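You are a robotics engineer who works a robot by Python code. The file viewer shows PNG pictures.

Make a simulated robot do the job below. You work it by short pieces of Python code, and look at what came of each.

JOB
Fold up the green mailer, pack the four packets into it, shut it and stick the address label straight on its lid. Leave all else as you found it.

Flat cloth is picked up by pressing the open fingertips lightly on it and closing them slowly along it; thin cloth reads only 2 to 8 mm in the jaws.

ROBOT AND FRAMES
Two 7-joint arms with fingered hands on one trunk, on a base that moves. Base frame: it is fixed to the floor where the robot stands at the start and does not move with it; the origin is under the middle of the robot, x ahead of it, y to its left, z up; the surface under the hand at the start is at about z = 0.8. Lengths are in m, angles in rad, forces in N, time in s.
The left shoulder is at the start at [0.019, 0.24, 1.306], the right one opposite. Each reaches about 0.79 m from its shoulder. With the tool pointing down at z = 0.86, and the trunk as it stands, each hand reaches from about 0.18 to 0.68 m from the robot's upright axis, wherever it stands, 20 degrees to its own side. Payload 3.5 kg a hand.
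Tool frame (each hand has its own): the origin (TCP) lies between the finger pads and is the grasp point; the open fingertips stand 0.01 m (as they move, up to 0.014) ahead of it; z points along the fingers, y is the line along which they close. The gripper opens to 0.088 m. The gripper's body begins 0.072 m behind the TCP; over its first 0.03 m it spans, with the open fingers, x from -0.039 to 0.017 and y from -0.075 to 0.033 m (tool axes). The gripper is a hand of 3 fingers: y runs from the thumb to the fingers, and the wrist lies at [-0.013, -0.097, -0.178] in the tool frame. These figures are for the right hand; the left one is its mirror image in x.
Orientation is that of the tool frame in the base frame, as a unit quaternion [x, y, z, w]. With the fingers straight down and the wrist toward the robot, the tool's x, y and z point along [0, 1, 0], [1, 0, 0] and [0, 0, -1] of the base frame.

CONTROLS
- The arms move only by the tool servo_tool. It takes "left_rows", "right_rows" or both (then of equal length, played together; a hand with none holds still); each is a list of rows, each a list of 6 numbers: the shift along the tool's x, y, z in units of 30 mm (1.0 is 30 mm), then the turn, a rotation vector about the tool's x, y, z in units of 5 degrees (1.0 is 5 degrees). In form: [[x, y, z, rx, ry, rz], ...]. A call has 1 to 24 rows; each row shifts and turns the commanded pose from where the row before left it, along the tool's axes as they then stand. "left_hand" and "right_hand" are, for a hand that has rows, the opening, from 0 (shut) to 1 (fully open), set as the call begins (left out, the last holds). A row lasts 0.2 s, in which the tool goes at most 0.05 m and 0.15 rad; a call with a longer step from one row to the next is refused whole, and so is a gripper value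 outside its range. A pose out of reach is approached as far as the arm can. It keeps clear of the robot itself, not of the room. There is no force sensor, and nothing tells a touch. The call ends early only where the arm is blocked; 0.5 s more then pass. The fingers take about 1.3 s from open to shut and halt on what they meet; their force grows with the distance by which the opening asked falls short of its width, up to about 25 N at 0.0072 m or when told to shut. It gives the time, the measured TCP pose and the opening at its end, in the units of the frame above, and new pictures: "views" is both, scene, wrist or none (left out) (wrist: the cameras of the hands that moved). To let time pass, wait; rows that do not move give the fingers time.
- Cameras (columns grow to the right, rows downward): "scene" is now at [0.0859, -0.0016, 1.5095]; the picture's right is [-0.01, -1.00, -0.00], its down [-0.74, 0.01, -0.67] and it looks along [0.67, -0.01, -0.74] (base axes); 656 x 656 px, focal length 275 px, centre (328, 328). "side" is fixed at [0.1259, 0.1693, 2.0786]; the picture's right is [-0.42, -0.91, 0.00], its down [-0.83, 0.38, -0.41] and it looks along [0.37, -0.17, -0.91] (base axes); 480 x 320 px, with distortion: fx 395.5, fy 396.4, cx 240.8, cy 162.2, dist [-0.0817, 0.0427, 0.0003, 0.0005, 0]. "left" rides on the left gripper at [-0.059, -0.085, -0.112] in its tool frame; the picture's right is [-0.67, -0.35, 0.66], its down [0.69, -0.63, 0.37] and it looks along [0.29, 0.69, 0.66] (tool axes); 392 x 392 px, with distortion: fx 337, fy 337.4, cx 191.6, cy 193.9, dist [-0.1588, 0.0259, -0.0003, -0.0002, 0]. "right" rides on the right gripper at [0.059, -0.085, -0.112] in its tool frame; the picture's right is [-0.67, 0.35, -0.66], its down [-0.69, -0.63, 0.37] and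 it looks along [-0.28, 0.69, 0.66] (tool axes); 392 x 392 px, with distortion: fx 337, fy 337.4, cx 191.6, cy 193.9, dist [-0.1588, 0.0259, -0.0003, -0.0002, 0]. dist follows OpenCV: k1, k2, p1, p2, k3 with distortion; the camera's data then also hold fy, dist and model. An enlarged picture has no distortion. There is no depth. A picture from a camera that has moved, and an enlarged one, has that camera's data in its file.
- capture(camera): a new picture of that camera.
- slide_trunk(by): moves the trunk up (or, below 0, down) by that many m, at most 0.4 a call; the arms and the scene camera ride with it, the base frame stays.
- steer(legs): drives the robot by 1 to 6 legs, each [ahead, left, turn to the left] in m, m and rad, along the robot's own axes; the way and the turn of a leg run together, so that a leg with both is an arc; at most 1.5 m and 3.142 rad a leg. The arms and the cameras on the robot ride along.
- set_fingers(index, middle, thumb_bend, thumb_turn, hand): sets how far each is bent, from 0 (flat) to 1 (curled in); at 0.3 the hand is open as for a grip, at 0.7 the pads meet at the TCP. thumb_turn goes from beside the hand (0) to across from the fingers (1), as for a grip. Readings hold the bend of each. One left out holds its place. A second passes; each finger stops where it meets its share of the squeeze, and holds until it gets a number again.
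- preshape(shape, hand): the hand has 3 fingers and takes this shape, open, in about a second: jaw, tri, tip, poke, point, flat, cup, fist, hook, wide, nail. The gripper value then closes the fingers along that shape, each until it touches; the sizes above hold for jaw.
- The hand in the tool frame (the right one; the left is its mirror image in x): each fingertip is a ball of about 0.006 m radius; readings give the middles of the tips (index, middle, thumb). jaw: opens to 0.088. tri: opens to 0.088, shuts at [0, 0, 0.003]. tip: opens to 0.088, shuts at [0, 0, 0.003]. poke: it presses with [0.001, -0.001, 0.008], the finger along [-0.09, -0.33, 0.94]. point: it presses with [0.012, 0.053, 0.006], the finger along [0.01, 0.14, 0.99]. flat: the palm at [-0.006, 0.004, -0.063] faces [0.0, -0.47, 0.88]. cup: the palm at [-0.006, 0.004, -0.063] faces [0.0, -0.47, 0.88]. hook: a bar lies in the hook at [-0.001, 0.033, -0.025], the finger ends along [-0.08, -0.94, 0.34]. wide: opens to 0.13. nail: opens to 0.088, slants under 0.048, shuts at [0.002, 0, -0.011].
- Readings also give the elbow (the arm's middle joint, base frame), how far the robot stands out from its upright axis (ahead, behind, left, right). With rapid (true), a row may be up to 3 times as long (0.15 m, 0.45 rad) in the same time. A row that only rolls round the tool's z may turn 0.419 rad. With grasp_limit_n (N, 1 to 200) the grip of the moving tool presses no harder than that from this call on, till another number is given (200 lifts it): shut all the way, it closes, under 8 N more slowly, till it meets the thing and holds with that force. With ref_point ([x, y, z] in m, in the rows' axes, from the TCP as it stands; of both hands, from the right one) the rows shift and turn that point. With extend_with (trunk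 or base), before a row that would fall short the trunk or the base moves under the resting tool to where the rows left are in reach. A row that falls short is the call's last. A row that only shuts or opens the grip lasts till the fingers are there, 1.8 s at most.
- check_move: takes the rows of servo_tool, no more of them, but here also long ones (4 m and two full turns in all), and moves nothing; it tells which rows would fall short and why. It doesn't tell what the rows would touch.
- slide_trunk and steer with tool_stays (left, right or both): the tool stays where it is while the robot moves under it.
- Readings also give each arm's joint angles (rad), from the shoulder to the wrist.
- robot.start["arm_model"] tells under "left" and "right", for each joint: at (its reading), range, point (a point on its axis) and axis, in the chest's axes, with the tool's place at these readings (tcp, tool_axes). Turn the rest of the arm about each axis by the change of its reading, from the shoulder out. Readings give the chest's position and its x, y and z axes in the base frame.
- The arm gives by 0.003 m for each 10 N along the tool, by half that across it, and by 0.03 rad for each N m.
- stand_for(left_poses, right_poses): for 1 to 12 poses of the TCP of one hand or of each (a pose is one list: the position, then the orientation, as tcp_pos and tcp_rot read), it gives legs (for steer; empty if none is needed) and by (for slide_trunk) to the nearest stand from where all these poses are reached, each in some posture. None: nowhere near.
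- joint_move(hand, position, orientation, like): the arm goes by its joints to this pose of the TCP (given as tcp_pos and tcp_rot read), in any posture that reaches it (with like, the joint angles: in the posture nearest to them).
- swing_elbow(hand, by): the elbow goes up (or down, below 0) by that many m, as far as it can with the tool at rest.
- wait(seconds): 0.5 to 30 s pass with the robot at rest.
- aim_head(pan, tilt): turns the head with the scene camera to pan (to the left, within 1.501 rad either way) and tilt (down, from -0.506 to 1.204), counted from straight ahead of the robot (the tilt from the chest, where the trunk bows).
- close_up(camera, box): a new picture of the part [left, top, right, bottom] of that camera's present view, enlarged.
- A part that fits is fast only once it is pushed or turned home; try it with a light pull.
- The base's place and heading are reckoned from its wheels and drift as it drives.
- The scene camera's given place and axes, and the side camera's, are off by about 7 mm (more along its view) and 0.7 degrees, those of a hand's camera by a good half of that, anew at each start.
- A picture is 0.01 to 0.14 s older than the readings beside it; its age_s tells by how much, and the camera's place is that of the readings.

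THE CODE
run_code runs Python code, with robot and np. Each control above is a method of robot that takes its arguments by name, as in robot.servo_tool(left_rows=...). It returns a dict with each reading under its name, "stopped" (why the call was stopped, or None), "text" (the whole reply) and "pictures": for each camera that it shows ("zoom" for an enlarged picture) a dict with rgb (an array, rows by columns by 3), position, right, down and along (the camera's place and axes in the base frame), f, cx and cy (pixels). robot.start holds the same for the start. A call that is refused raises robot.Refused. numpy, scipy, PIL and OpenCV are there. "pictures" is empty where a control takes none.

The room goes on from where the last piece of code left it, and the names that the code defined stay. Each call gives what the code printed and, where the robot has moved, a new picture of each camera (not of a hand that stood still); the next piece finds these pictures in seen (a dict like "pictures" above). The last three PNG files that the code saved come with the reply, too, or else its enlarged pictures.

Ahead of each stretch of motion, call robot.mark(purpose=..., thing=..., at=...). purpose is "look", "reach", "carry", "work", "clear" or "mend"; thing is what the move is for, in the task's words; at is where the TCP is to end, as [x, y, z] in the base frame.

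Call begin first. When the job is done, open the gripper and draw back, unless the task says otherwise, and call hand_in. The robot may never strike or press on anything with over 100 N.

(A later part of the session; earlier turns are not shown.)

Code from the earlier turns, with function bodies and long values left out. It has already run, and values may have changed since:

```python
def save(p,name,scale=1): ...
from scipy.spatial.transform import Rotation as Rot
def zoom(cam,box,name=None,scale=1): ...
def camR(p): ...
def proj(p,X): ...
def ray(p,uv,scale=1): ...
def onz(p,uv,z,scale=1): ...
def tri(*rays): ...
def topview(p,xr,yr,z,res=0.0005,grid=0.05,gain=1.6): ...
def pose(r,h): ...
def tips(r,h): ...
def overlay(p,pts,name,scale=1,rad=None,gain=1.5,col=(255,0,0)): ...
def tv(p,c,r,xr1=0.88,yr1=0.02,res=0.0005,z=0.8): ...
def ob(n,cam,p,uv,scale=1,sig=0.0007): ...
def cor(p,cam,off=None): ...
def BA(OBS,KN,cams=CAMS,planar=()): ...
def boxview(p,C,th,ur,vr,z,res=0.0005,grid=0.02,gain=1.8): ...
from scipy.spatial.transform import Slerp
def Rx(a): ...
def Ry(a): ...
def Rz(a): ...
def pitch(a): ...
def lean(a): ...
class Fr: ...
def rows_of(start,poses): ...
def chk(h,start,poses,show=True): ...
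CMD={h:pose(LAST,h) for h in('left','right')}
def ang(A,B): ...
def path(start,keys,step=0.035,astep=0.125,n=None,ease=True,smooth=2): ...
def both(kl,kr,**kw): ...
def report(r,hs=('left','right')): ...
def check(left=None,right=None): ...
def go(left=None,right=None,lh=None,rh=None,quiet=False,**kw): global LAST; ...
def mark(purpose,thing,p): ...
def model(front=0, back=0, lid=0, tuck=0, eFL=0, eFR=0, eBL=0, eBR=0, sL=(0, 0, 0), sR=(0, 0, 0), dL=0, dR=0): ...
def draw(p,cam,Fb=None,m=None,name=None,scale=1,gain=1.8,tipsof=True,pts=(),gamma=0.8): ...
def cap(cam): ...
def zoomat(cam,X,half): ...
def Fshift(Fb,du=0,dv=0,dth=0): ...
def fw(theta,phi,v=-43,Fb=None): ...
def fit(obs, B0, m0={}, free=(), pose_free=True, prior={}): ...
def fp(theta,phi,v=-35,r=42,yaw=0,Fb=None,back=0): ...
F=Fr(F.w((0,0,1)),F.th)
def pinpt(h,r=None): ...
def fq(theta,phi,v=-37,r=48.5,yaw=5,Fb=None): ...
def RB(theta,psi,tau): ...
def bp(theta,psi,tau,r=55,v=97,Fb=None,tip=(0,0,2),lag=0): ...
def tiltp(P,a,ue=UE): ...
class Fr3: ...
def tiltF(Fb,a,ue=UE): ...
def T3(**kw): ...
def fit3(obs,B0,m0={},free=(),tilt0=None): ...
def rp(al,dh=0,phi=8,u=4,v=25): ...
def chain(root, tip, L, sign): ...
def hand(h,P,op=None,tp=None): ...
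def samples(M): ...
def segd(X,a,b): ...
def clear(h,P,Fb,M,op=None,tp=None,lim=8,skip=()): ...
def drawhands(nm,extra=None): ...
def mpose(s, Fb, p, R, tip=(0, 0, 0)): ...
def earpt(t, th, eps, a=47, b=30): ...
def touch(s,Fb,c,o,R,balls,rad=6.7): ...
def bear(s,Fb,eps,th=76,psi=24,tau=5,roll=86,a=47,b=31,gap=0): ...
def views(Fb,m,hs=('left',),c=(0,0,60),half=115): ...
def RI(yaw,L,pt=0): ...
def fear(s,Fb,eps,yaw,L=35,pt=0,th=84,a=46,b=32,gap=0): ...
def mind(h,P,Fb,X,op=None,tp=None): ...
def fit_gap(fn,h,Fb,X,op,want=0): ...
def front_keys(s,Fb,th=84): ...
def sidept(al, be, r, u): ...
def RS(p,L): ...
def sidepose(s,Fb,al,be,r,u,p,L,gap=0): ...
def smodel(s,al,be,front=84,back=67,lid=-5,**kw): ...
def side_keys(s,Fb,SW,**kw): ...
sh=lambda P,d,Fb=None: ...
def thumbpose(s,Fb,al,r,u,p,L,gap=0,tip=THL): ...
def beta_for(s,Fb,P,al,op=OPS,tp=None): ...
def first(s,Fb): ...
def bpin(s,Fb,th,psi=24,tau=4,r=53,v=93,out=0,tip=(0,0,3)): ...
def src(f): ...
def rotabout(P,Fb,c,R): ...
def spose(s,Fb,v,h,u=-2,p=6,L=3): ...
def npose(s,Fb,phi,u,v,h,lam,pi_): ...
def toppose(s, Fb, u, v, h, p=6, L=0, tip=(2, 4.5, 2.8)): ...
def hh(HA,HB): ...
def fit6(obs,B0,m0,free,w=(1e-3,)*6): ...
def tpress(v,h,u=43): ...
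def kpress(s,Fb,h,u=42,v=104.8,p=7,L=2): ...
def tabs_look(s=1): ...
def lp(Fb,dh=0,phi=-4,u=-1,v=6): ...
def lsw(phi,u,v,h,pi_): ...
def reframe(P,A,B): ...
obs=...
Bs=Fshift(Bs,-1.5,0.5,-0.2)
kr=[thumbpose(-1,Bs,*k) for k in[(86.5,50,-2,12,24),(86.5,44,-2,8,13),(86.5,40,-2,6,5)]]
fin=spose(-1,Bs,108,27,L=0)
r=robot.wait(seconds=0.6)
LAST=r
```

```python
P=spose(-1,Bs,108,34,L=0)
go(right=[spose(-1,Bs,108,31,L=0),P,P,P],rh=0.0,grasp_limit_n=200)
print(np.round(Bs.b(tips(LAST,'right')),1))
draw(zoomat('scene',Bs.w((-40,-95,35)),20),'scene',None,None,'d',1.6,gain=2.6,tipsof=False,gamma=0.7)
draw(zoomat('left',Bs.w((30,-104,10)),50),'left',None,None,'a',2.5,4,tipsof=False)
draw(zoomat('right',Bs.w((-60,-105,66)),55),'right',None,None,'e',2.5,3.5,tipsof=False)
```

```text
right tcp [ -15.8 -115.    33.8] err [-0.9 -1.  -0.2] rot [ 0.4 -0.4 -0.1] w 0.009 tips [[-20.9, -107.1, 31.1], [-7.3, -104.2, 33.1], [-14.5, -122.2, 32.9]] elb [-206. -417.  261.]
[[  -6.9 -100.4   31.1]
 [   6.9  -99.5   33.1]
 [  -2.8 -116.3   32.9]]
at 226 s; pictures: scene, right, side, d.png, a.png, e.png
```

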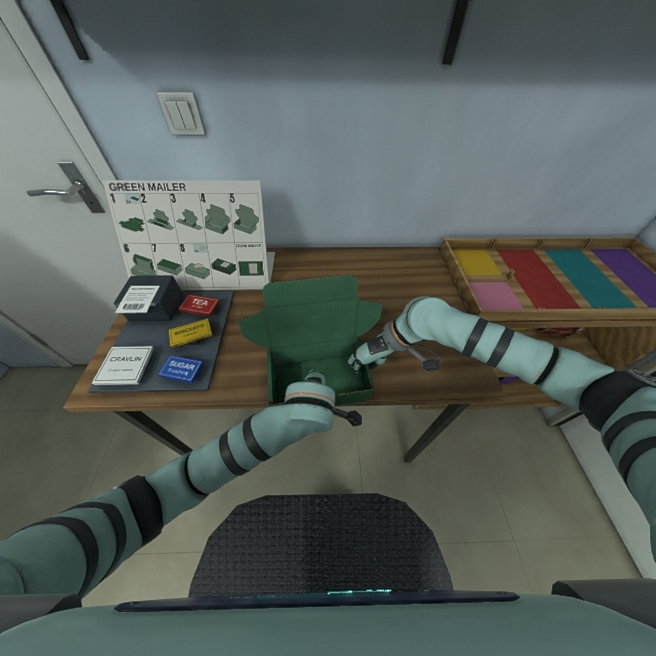

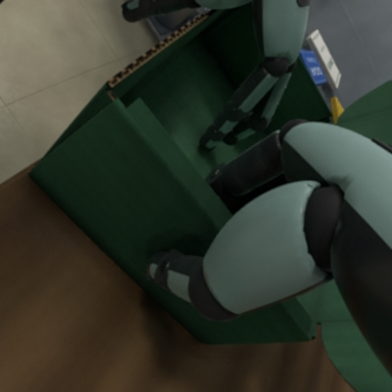

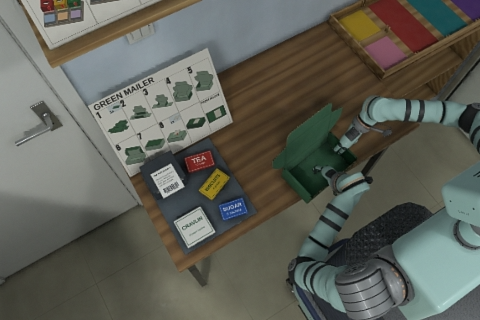

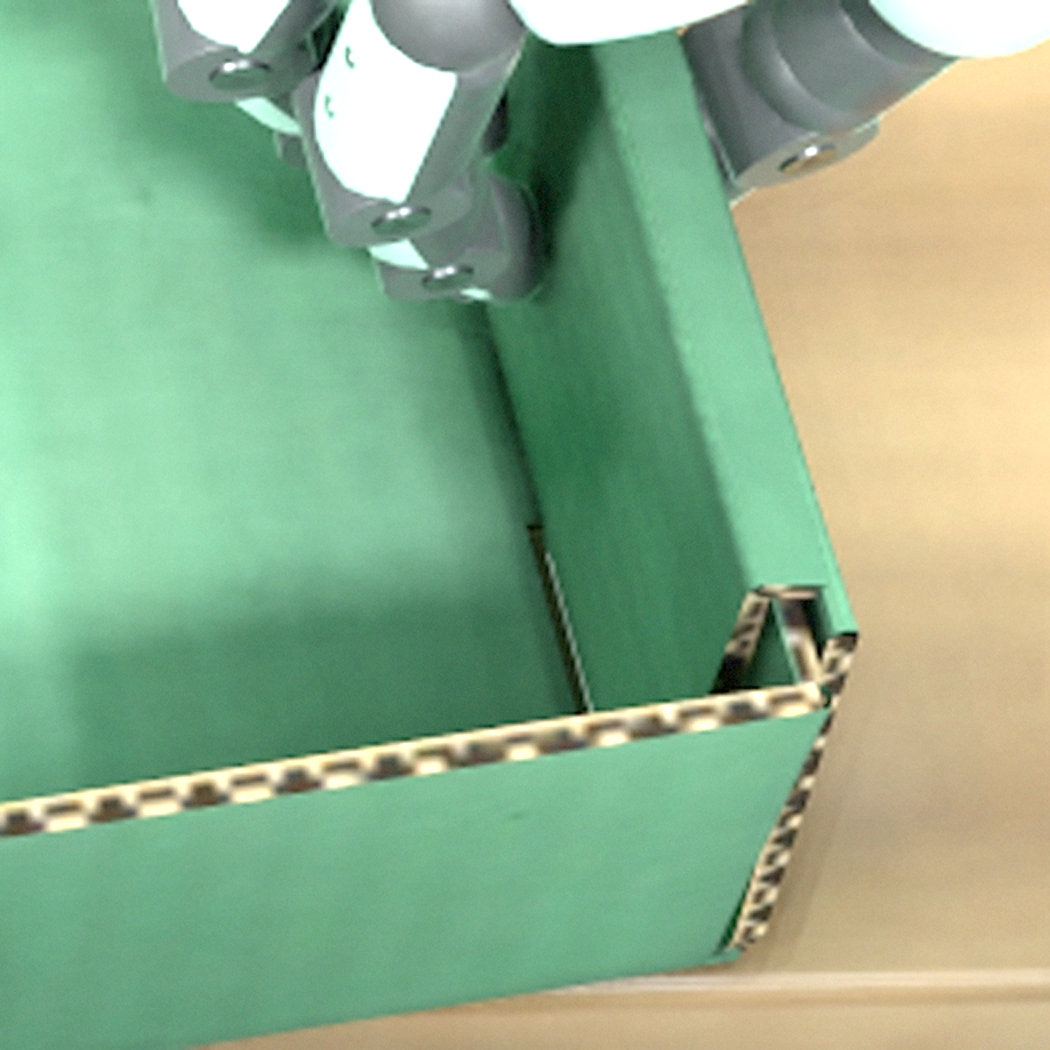

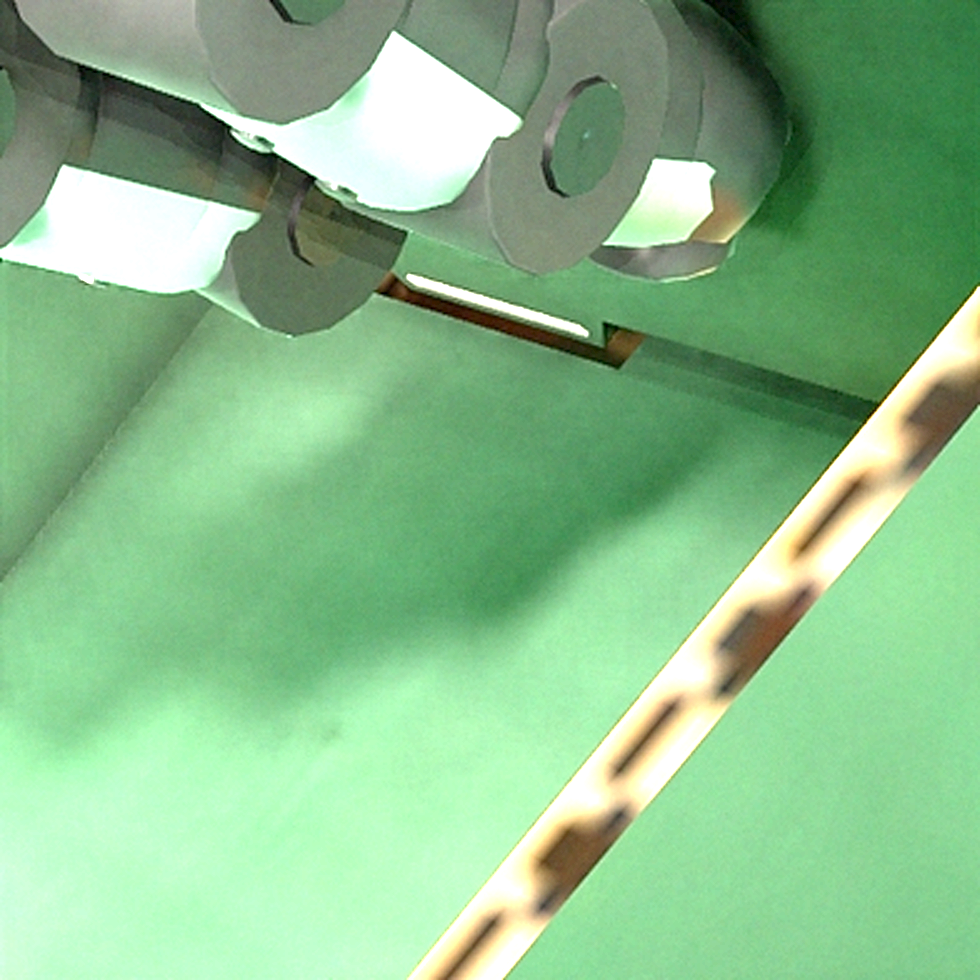

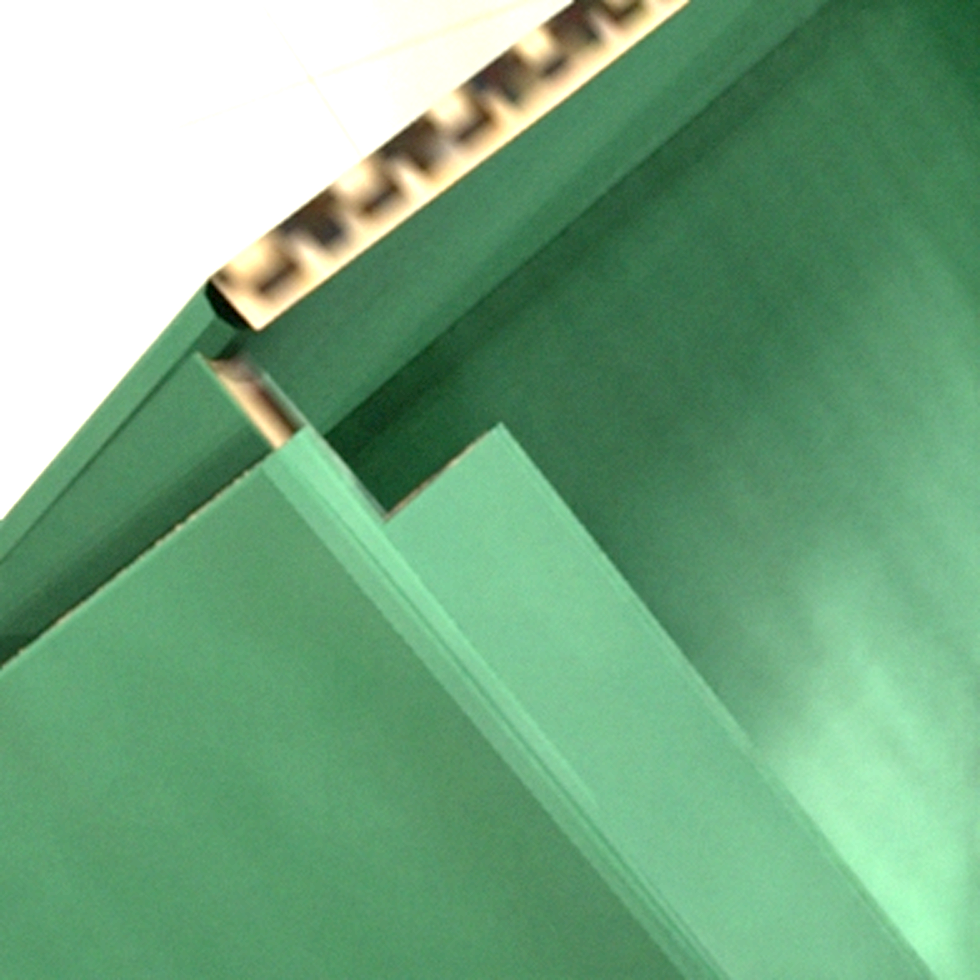

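```python
Bs=Fshift(Bs,-1,0,-0.4)
C=CMD['left']; up=sh(C,(4,0,84))
hov=kpress(-1,Bs,86,u=41,L=8); sl=Slerp([0,1],Rot.from_matrix([C[1],hov[1]]))
mid=(Bs.w((5,-20,92)),sl(0.7).as_matrix())
p1=path(C,[sh(C,(0,0,14)),up],step=0.035); p2=path(up,[mid,hov],step=0.035,astep=0.14)
HR=hand('right',pose(LAST,'right'),tp=LAST['right_fingertips'])
MM=model(85,85,-4,eFL=90,eBL=90,sL=(89,80,101),eFR=90,eBR=90,sR=(90,74,106))
FIST=[[-0.004,-0.012,-0.035],[0.007,-0.012,-0.034],[0.006,-0.034,0.002]]
for i,P in enumerate(p1+p2+[kpress(-1,Bs,69,u=41,L=8)]):
    tp=None if i<len(p1) else FIST
    print(i,np.round(Bs.b(P[0])),clear('left',P,Bs,MM,op=1,tp=tp,lim=6)[:3],hh(HR,hand('left',P,1,tp)))
check(left=p1+p2+[kpress(-1,Bs,60,u=41,L=8)])
```

```text
0 [-55.  13.  18.] [(4, 'idx2', 'base'), (4, 'mid2', 'base'), (5, 'mid2', 'table')] (61, 'mid0', 'idx0')
1 [-53.  13.  46.] [] (60, 'mid0', 'idx1')
2 [-52.  13.  74.] [] (62, 'mid0', 'idx2')
3 [-51.  13.  88.] [] (64, 'mid0', 'idx2')
4 [-47.  11.  88.] [] (70, 'palm', 'idx0')
5 [-40.   6.  89.] [] (62, 'palm', 'idx0')
6 [-33.   2.  89.] [] (54, 'palm', 'idx0')
7 [-25.  -2.  90.] [] (47, 'palm', 'idx0')
8 [-18.  -6.  90.] [] (41, 'palm', 'idx0')
9 [-11. -11.  91.] [] (35, 'palm', 'idx0')
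10 [ -4. -15.  91.] [] (30, 'palm', 'idx0')
11 [  4. -19.  92.] [] (26, 'palm', 'idx0')
12 [ 14. -40.  86.] [] (8, 'palm', 'idx0')
13 [ 25. -64.  78.] [] (-3, 'palm', 'idx0')
14 [ 36. -89.  71.] [] (-1, 'palm', 'idx0')
15 [  41. -101.   67.] [] (0, 'palm2', 'idx0')
16 [  41. -101.   50.] [(0, 'idx1', 'iR'), (0, 'idx2', 'iR'), (0, 'mid1', 'iR')] (0, 'palm', 'palm')
CHECK: every row is in reach
at 226 s; pictures: scene, side
```

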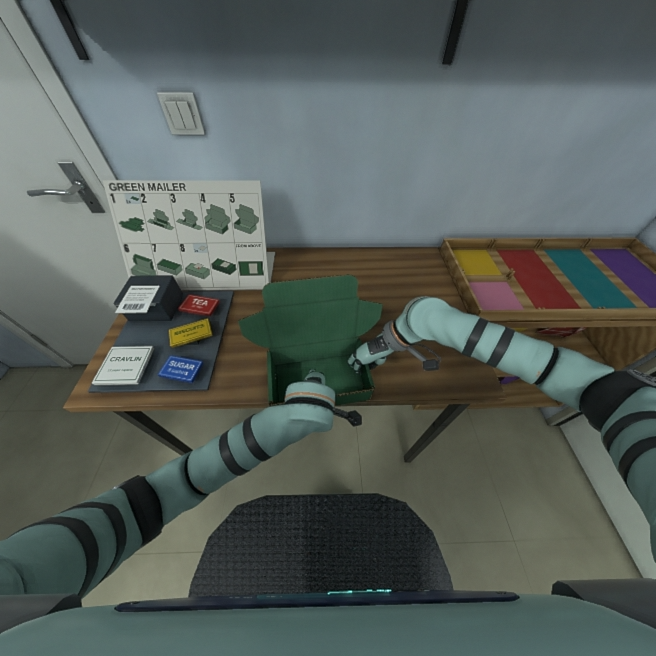

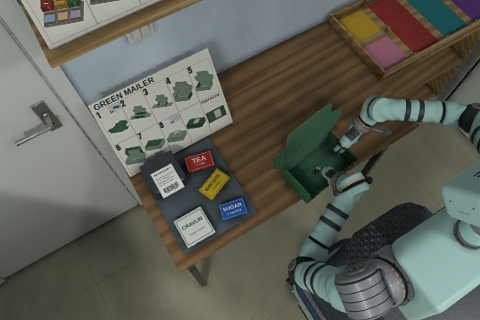

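```python
hov=kpress(-1,Bs,86,u=47,L=8); mid=(Bs.w((28,-15,92)),sl(0.75).as_matrix())
p2=path(up,[mid,hov],step=0.035,astep=0.14)
mark('reach','top of the right wall of the green mailer',hov)
go(left=p1,quiet=True)
r=robot.set_fingers(index=0.93,middle=0.91,thumb_bend=0.45,hand='left'); LAST=r
go(left=p2); print(LAST['left_fingertips'],LAST['left_bend']); report(LAST,('right',))
m=MM
draw(zoomat('scene',Bs.w((0,-90,60)),45),'scene',Bs,m,'b',1.6,gain=2.4,tipsof=True,gamma=0.7)
draw(cap('left'),'left',Bs,m,'a',2.5,3.5,tipsof=True)
draw(cap('right'),'right',Bs,m,'c',2.5,3.5,tipsof=True)
```

```text
left tcp [  29.3 -102.5   68.4] err [-2.  -1.5  1.7] rot [-0.3  0.2 -0. ] w 0.0318 tips [[19.7, -86.1, 104.2], [30.9, -84.4, 101.8], [21.4, -68.8, 59.7]] elb [-161.  255.  231.]
[[-0.0027, -0.0122, -0.0385], [0.0083, -0.0127, -0.0349], [-0.0036, -0.0353, 0.0032]] [0.93, 0.91, 0.4, 1.0]
right tcp [ -14.4 -115.6   35.5] err [ 0.5 -1.7  1.5] rot [ 0.4 -0.4 -0.1] w 0.0103 tips [[-18.5, -106.6, 33.0], [-7.0, -104.7, 34.1], [-12.9, -121.3, 33.9]] elb [-208. -417.  258.]
at 232 s; pictures: scene, left, side, b.png, a.png, c.png
```

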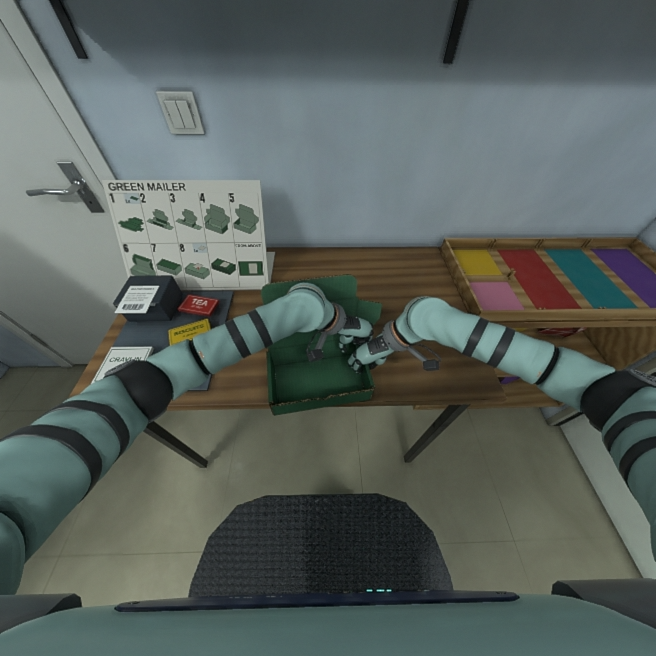

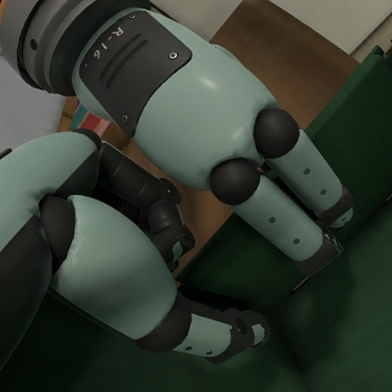

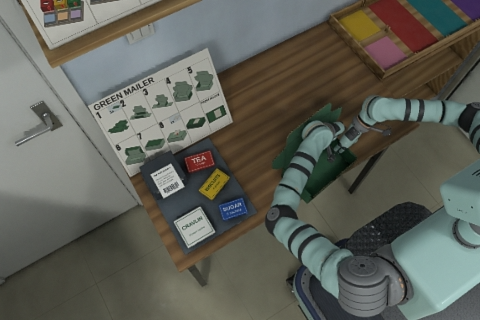

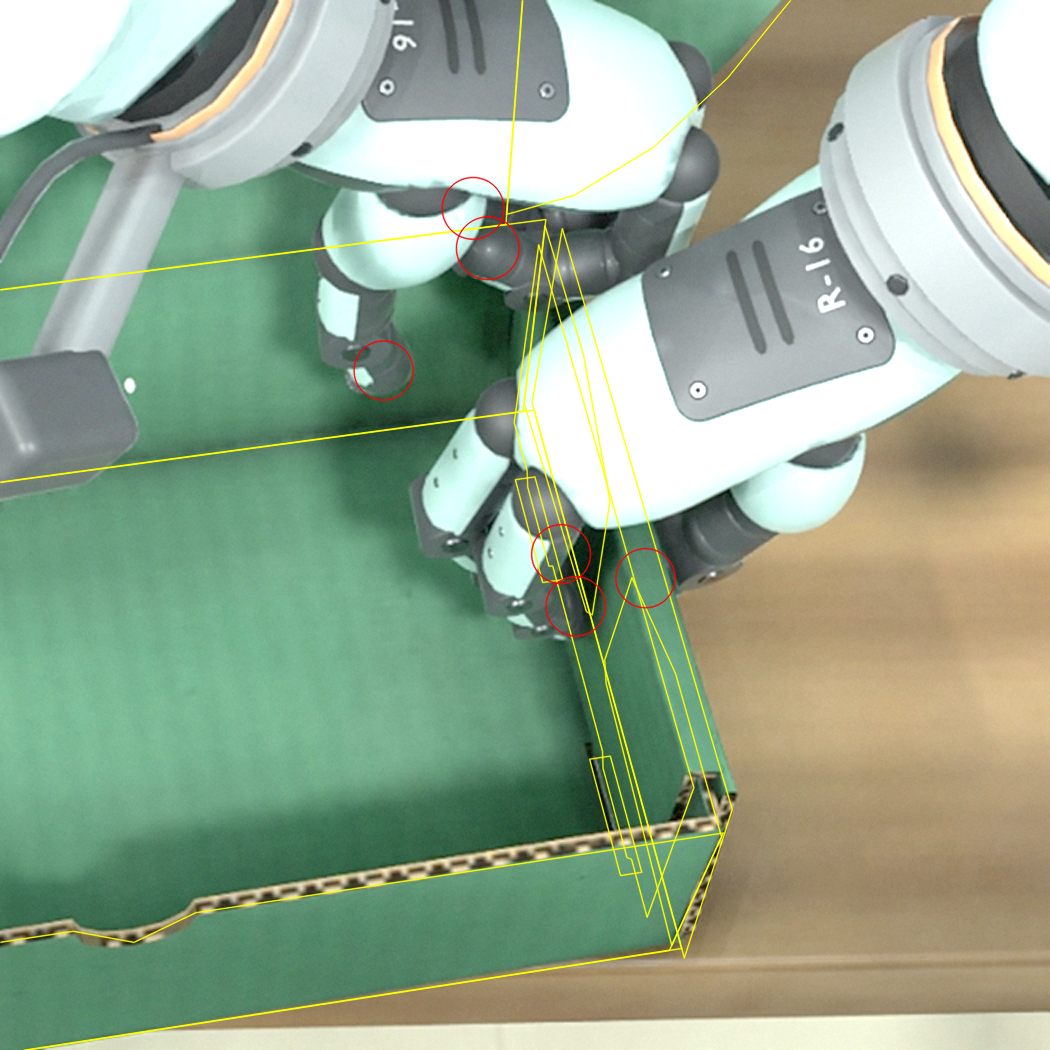

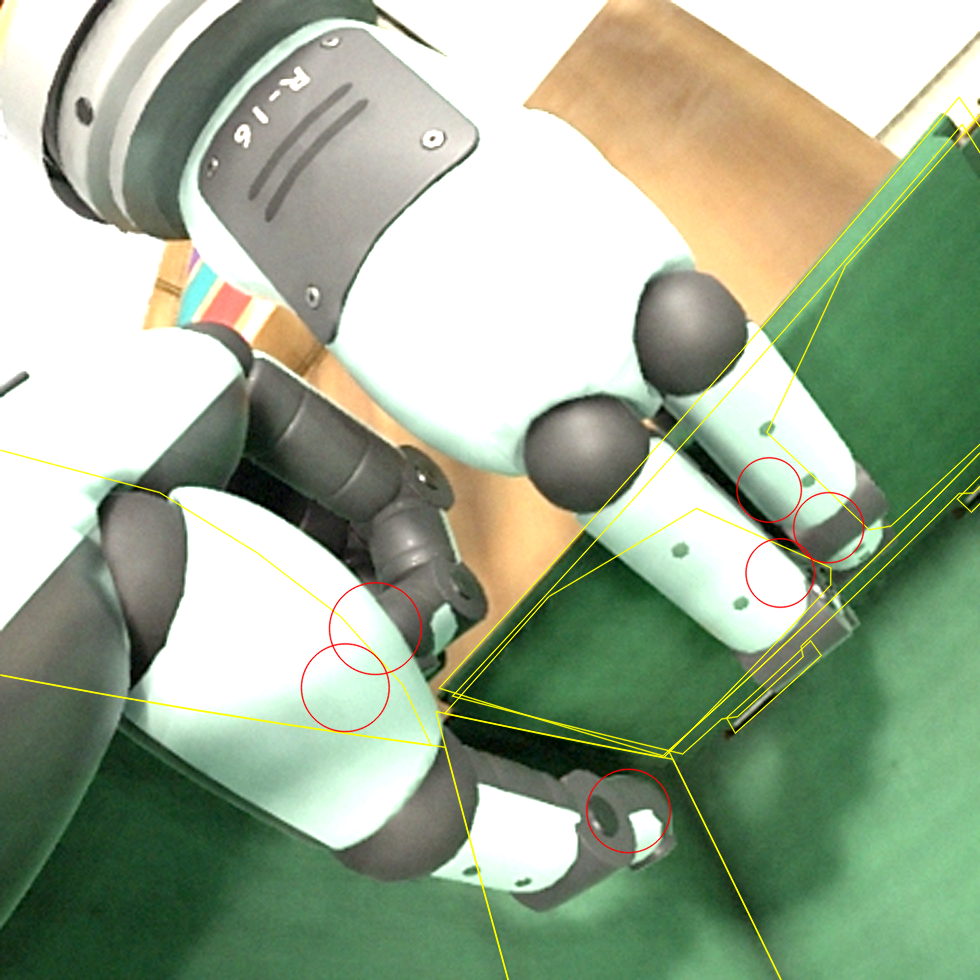

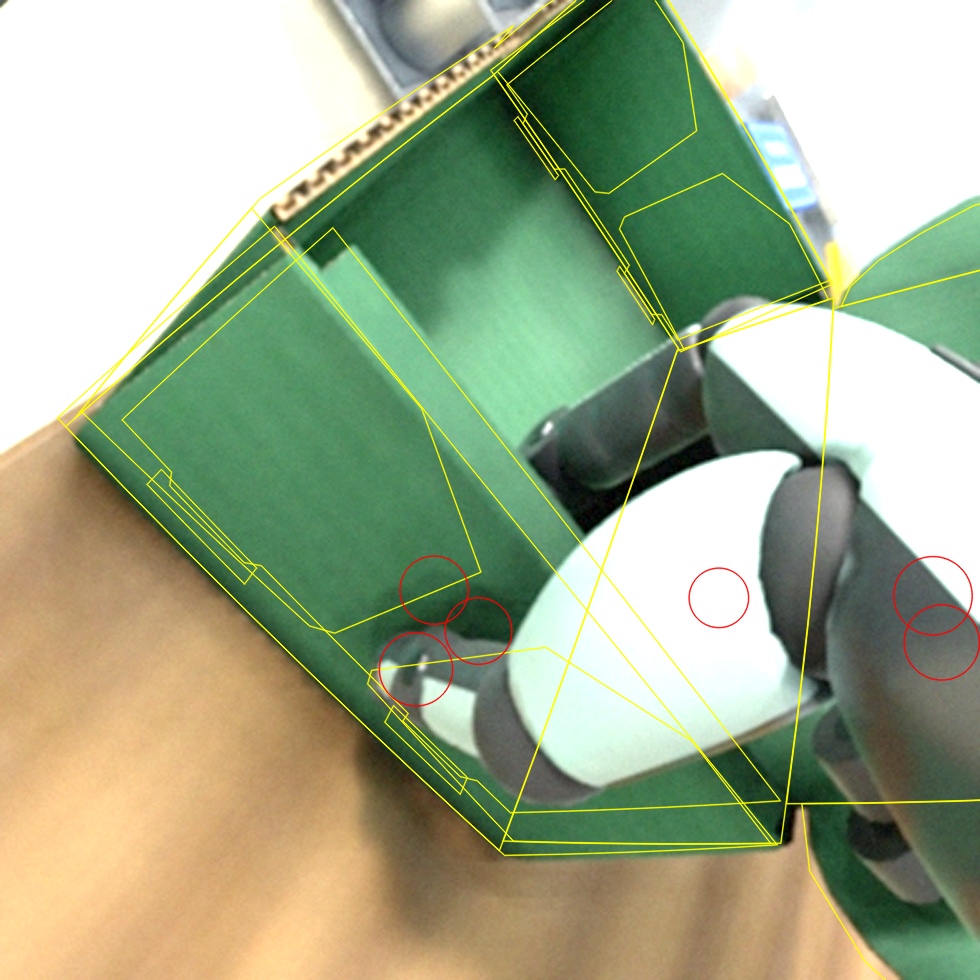

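```python
kp=[kpress(-1,Bs,h,u=47,v=104,L=L_) for h,L_ in[(78,8),(70,8),(64,9),(59,11),(59,11)]]
mark('work','top of the right wall of the green mailer',kp[-1])
go(right=[sh(CMD['right'],(0,0,-4))],rh=0.0,grasp_limit_n=8,quiet=True)
go(left=kp); report(LAST,('right',)); print(LAST['left_fingertips'])
tabs_look(-1)
```

```text
left tcp [  30.4 -102.5   48.9] err [-0.9 -1.4  9.3] rot [-0.3 -0.6  0. ] w 0.0318 tips [[20.1, -84.3, 83.5], [31.0, -84.9, 80.9], [22.7, -69.4, 38.3]] elb [-170.  253.  217.]
right tcp [ -15.  -114.2   31.8] err [-0.1 -0.3  1.8] rot [ 0.1 -0.5 -0.1] w 0.0108 tips [[-20.3, -104.5, 27.8], [-7.1, -101.8, 29.5], [-12.7, -121.4, 30.5]] elb [-206. -416.  257.]
[[-0.0027, -0.0122, -0.0385], [0.0075, -0.0107, -0.0341], [-0.0036, -0.0353, 0.0032]]
at 234 s; pictures: scene, left, side, b.png, c.png, a.png
```

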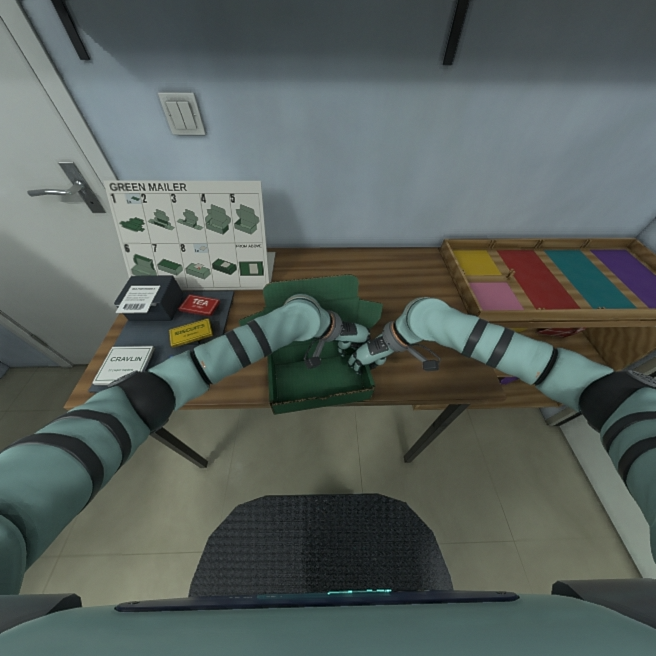

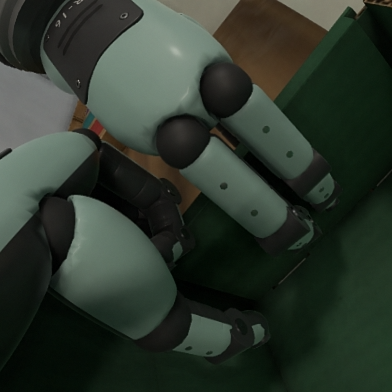

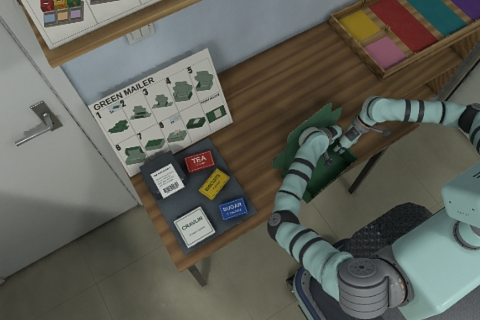

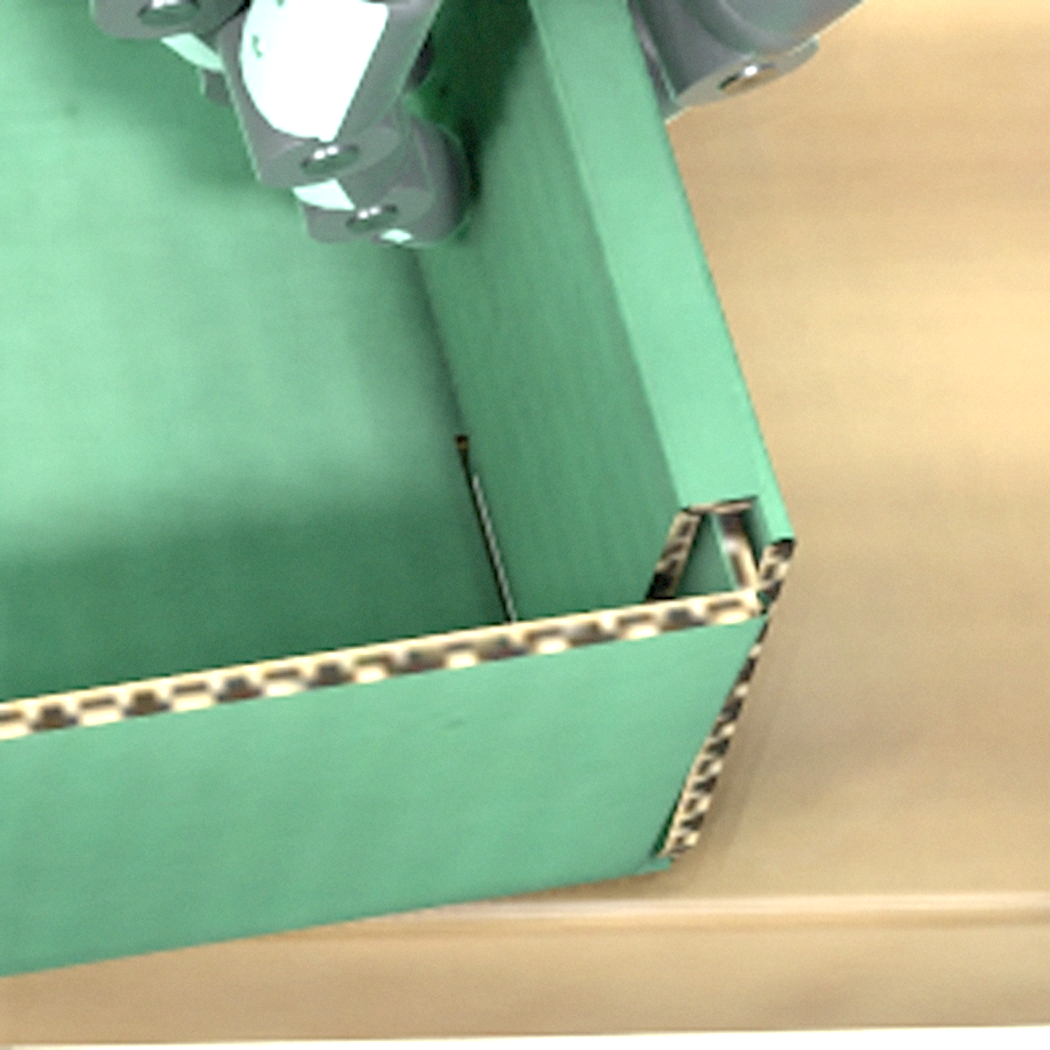

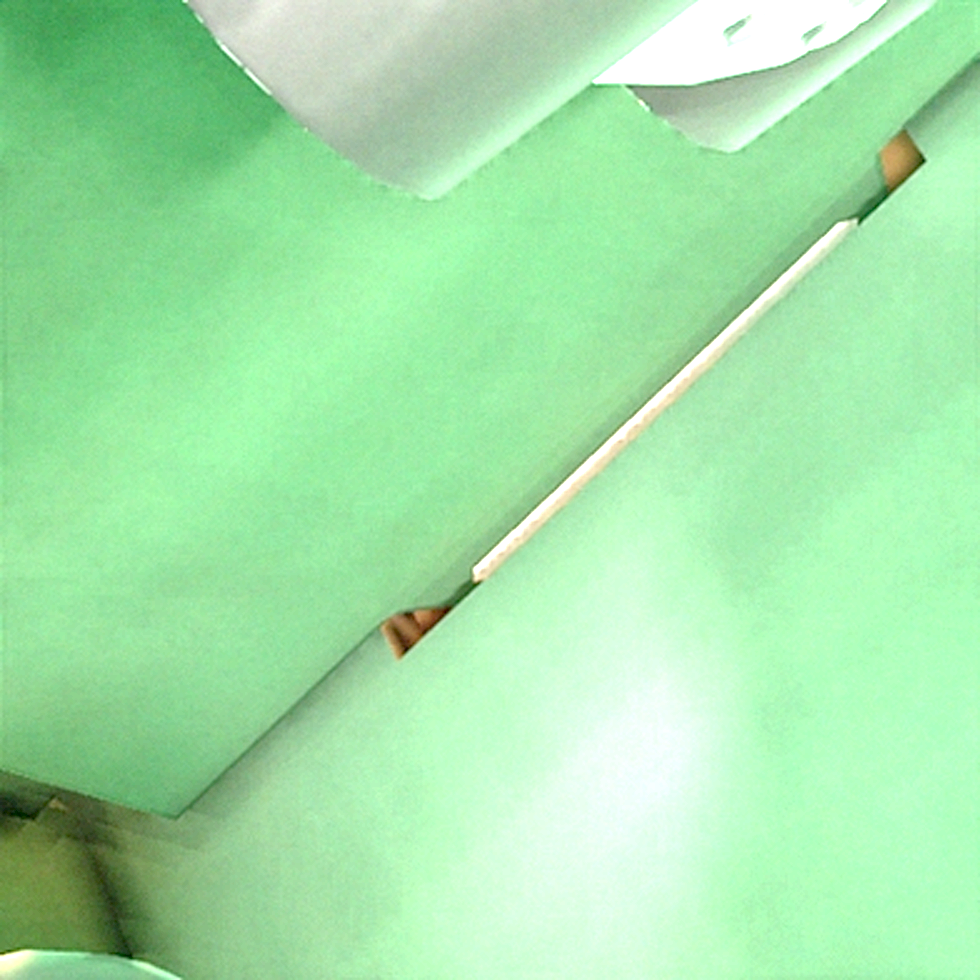

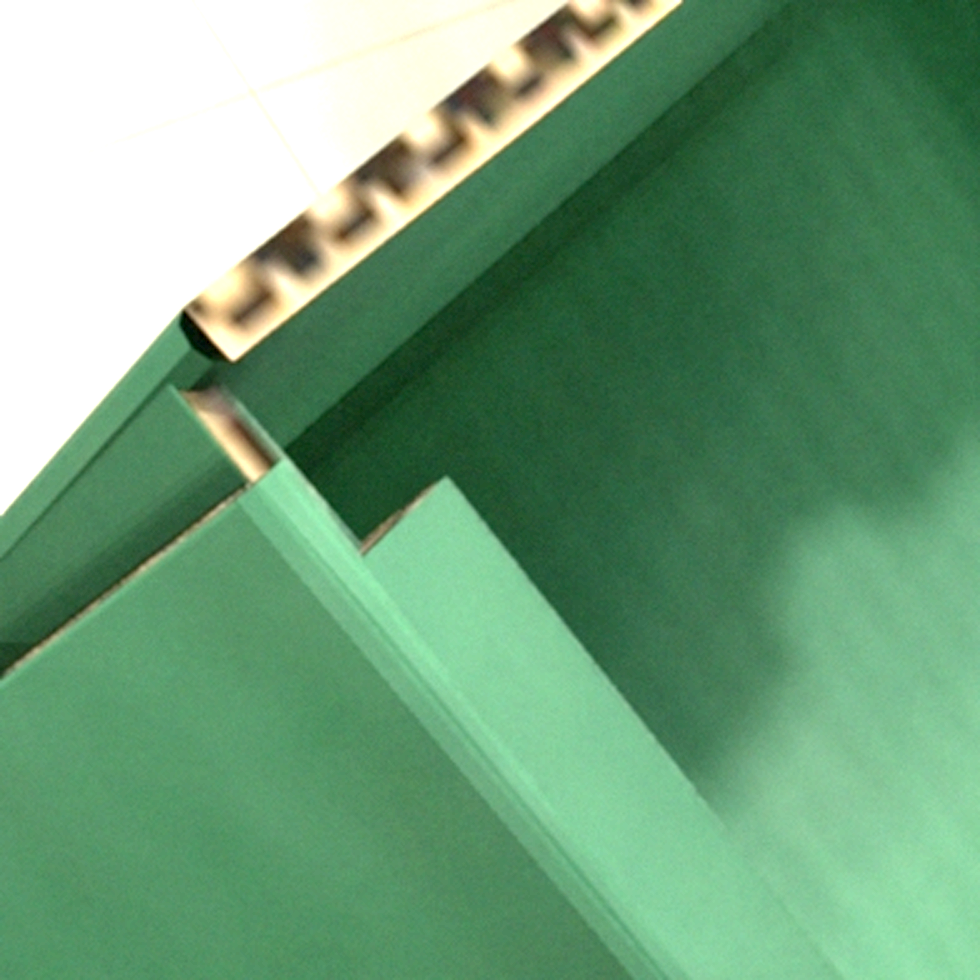

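```python
draw(zoomat('scene',Bs.w((-45,100,35)),20),'scene',None,None,'b',1.6,gain=2.8,tipsof=False,gamma=0.7)
draw(zoomat('right',Bs.w((0,104,3)),60),'right',None,None,'c',2.5,5,tipsof=False,gamma=0.7)
draw(zoomat('right',Bs.w((34,104,3)),33),'right',None,None,'a',2.5,6,tipsof=False,gamma=0.7)
```

```text
at 234 s; pictures: b.png, c.png, a.png
```

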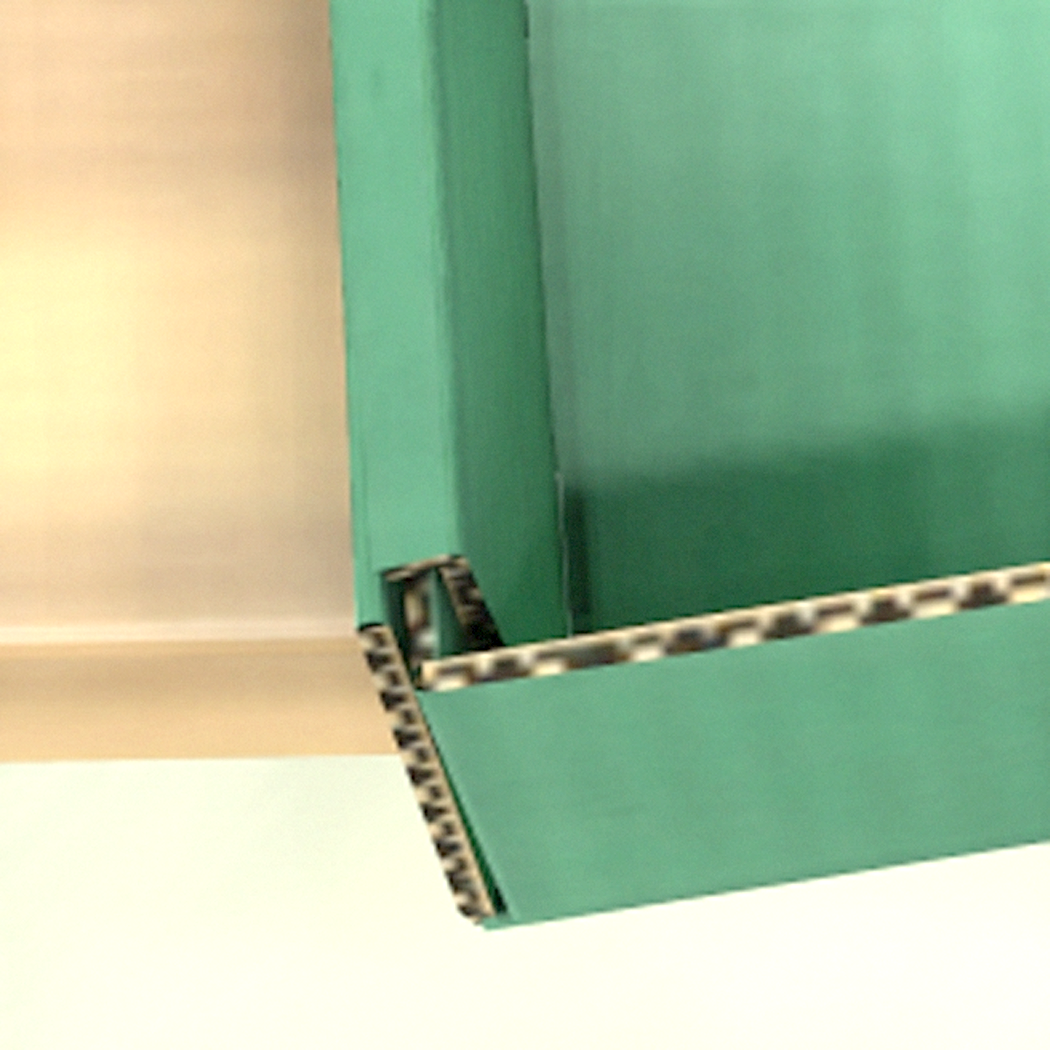

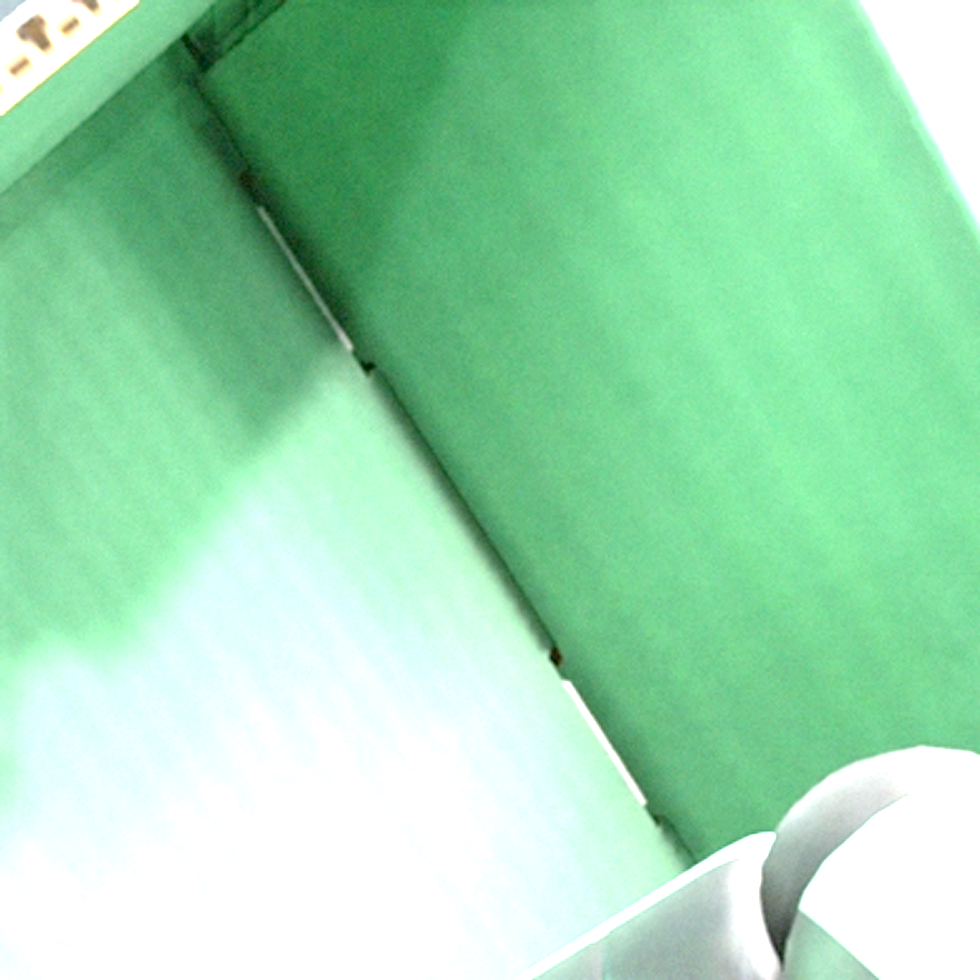

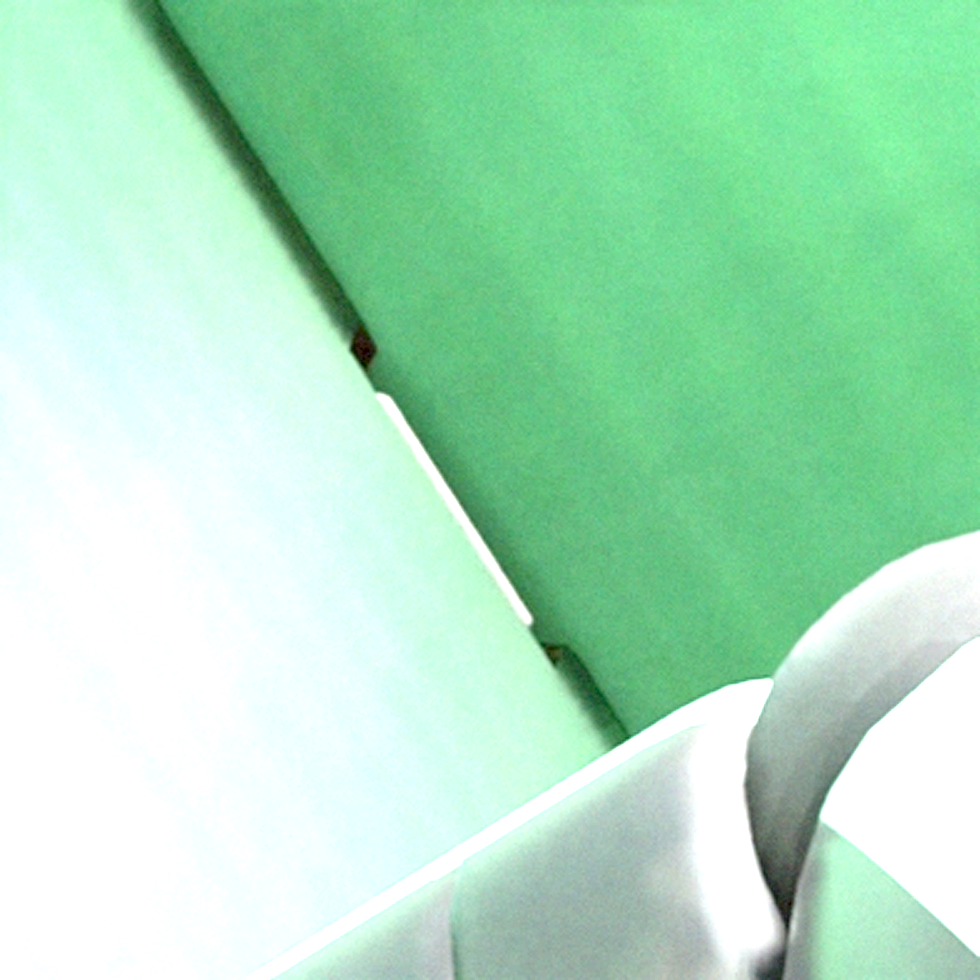

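```python
Cr=CMD['right']; pv=Bs.b(Cr[0])
Bn=Fshift(F,-11,-6,0.0)
tgt=reframe(sh(Cr,(0,0,2.5)),Bs,Bn); print(np.round(F.b(Cr[0]),1),np.round(F.b(tgt[0]),1))
kl=[kpress(-1,Bs,84,u=46,v=102,L=10),kpress(-1,Bs,105,u=32,v=40,L=6),Bs.pose((8,30,92),RS(8,0))]
pl=path(CMD['left'],kl,step=0.03)
pr=[Cr]*3+path(Cr,[tgt],astep=0.035)
mark('carry','green mailer (square it on the table)',tgt)
go(right=[Cr],rh=0.0,grasp_limit_n=16,quiet=True)
go(pl,pr)
mark('clear','right wall of the green mailer',tgt)
go(right=[CMD['right']],rh=0.35,grasp_limit_n=200,quiet=True)
r=robot.wait(seconds=0.6); LAST=r
Bs=Bn; MM=model(85,85,-4,eFL=90,eBL=90,sL=(89,80,101),eFR=90,eBR=90,sR=(90,88,92))
draw(zoomat('scene',Bs.w((-20,0,40)),80),'scene',Bs,MM,'b',1.6,gain=2.2,tipsof=False)
draw(zoomat('left',Bs.w((10,-104,3)),55),'left',None,None,'a',2.5,5,tipsof=False,gamma=0.7)
draw(zoomat('right',Bs.w((0,104,3)),60),'right',None,None,'c',2.5,5,tipsof=False,gamma=0.7)
```

```text
[ -14.9 -113.9   30. ] [ -11.2 -114.    32.5]
left tcp [-25.   25.1  91.8] err [ 0.5  1.2 -0.2] rot [-0.1 -0.1 -0. ] w 0.0319 tips [[-34.7, 36.2, 129.5], [-23.7, 36.2, 126.1], [-32.9, 59.7, 88.0]] elb [-189.  373.  251.]
right tcp [ -11.7 -114.8   33.3] err [-0.5 -0.8  0.8] rot [0.2 0.  0.2] w 0.009 tips [[-15.8, -104.5, 29.4], [-2.0, -103.7, 31.4], [-10.4, -121.5, 32.5]] elb [-212. -423.  259.]
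at 240 s; pictures: scene, right, left, side, b.png, a.png, c.png
```

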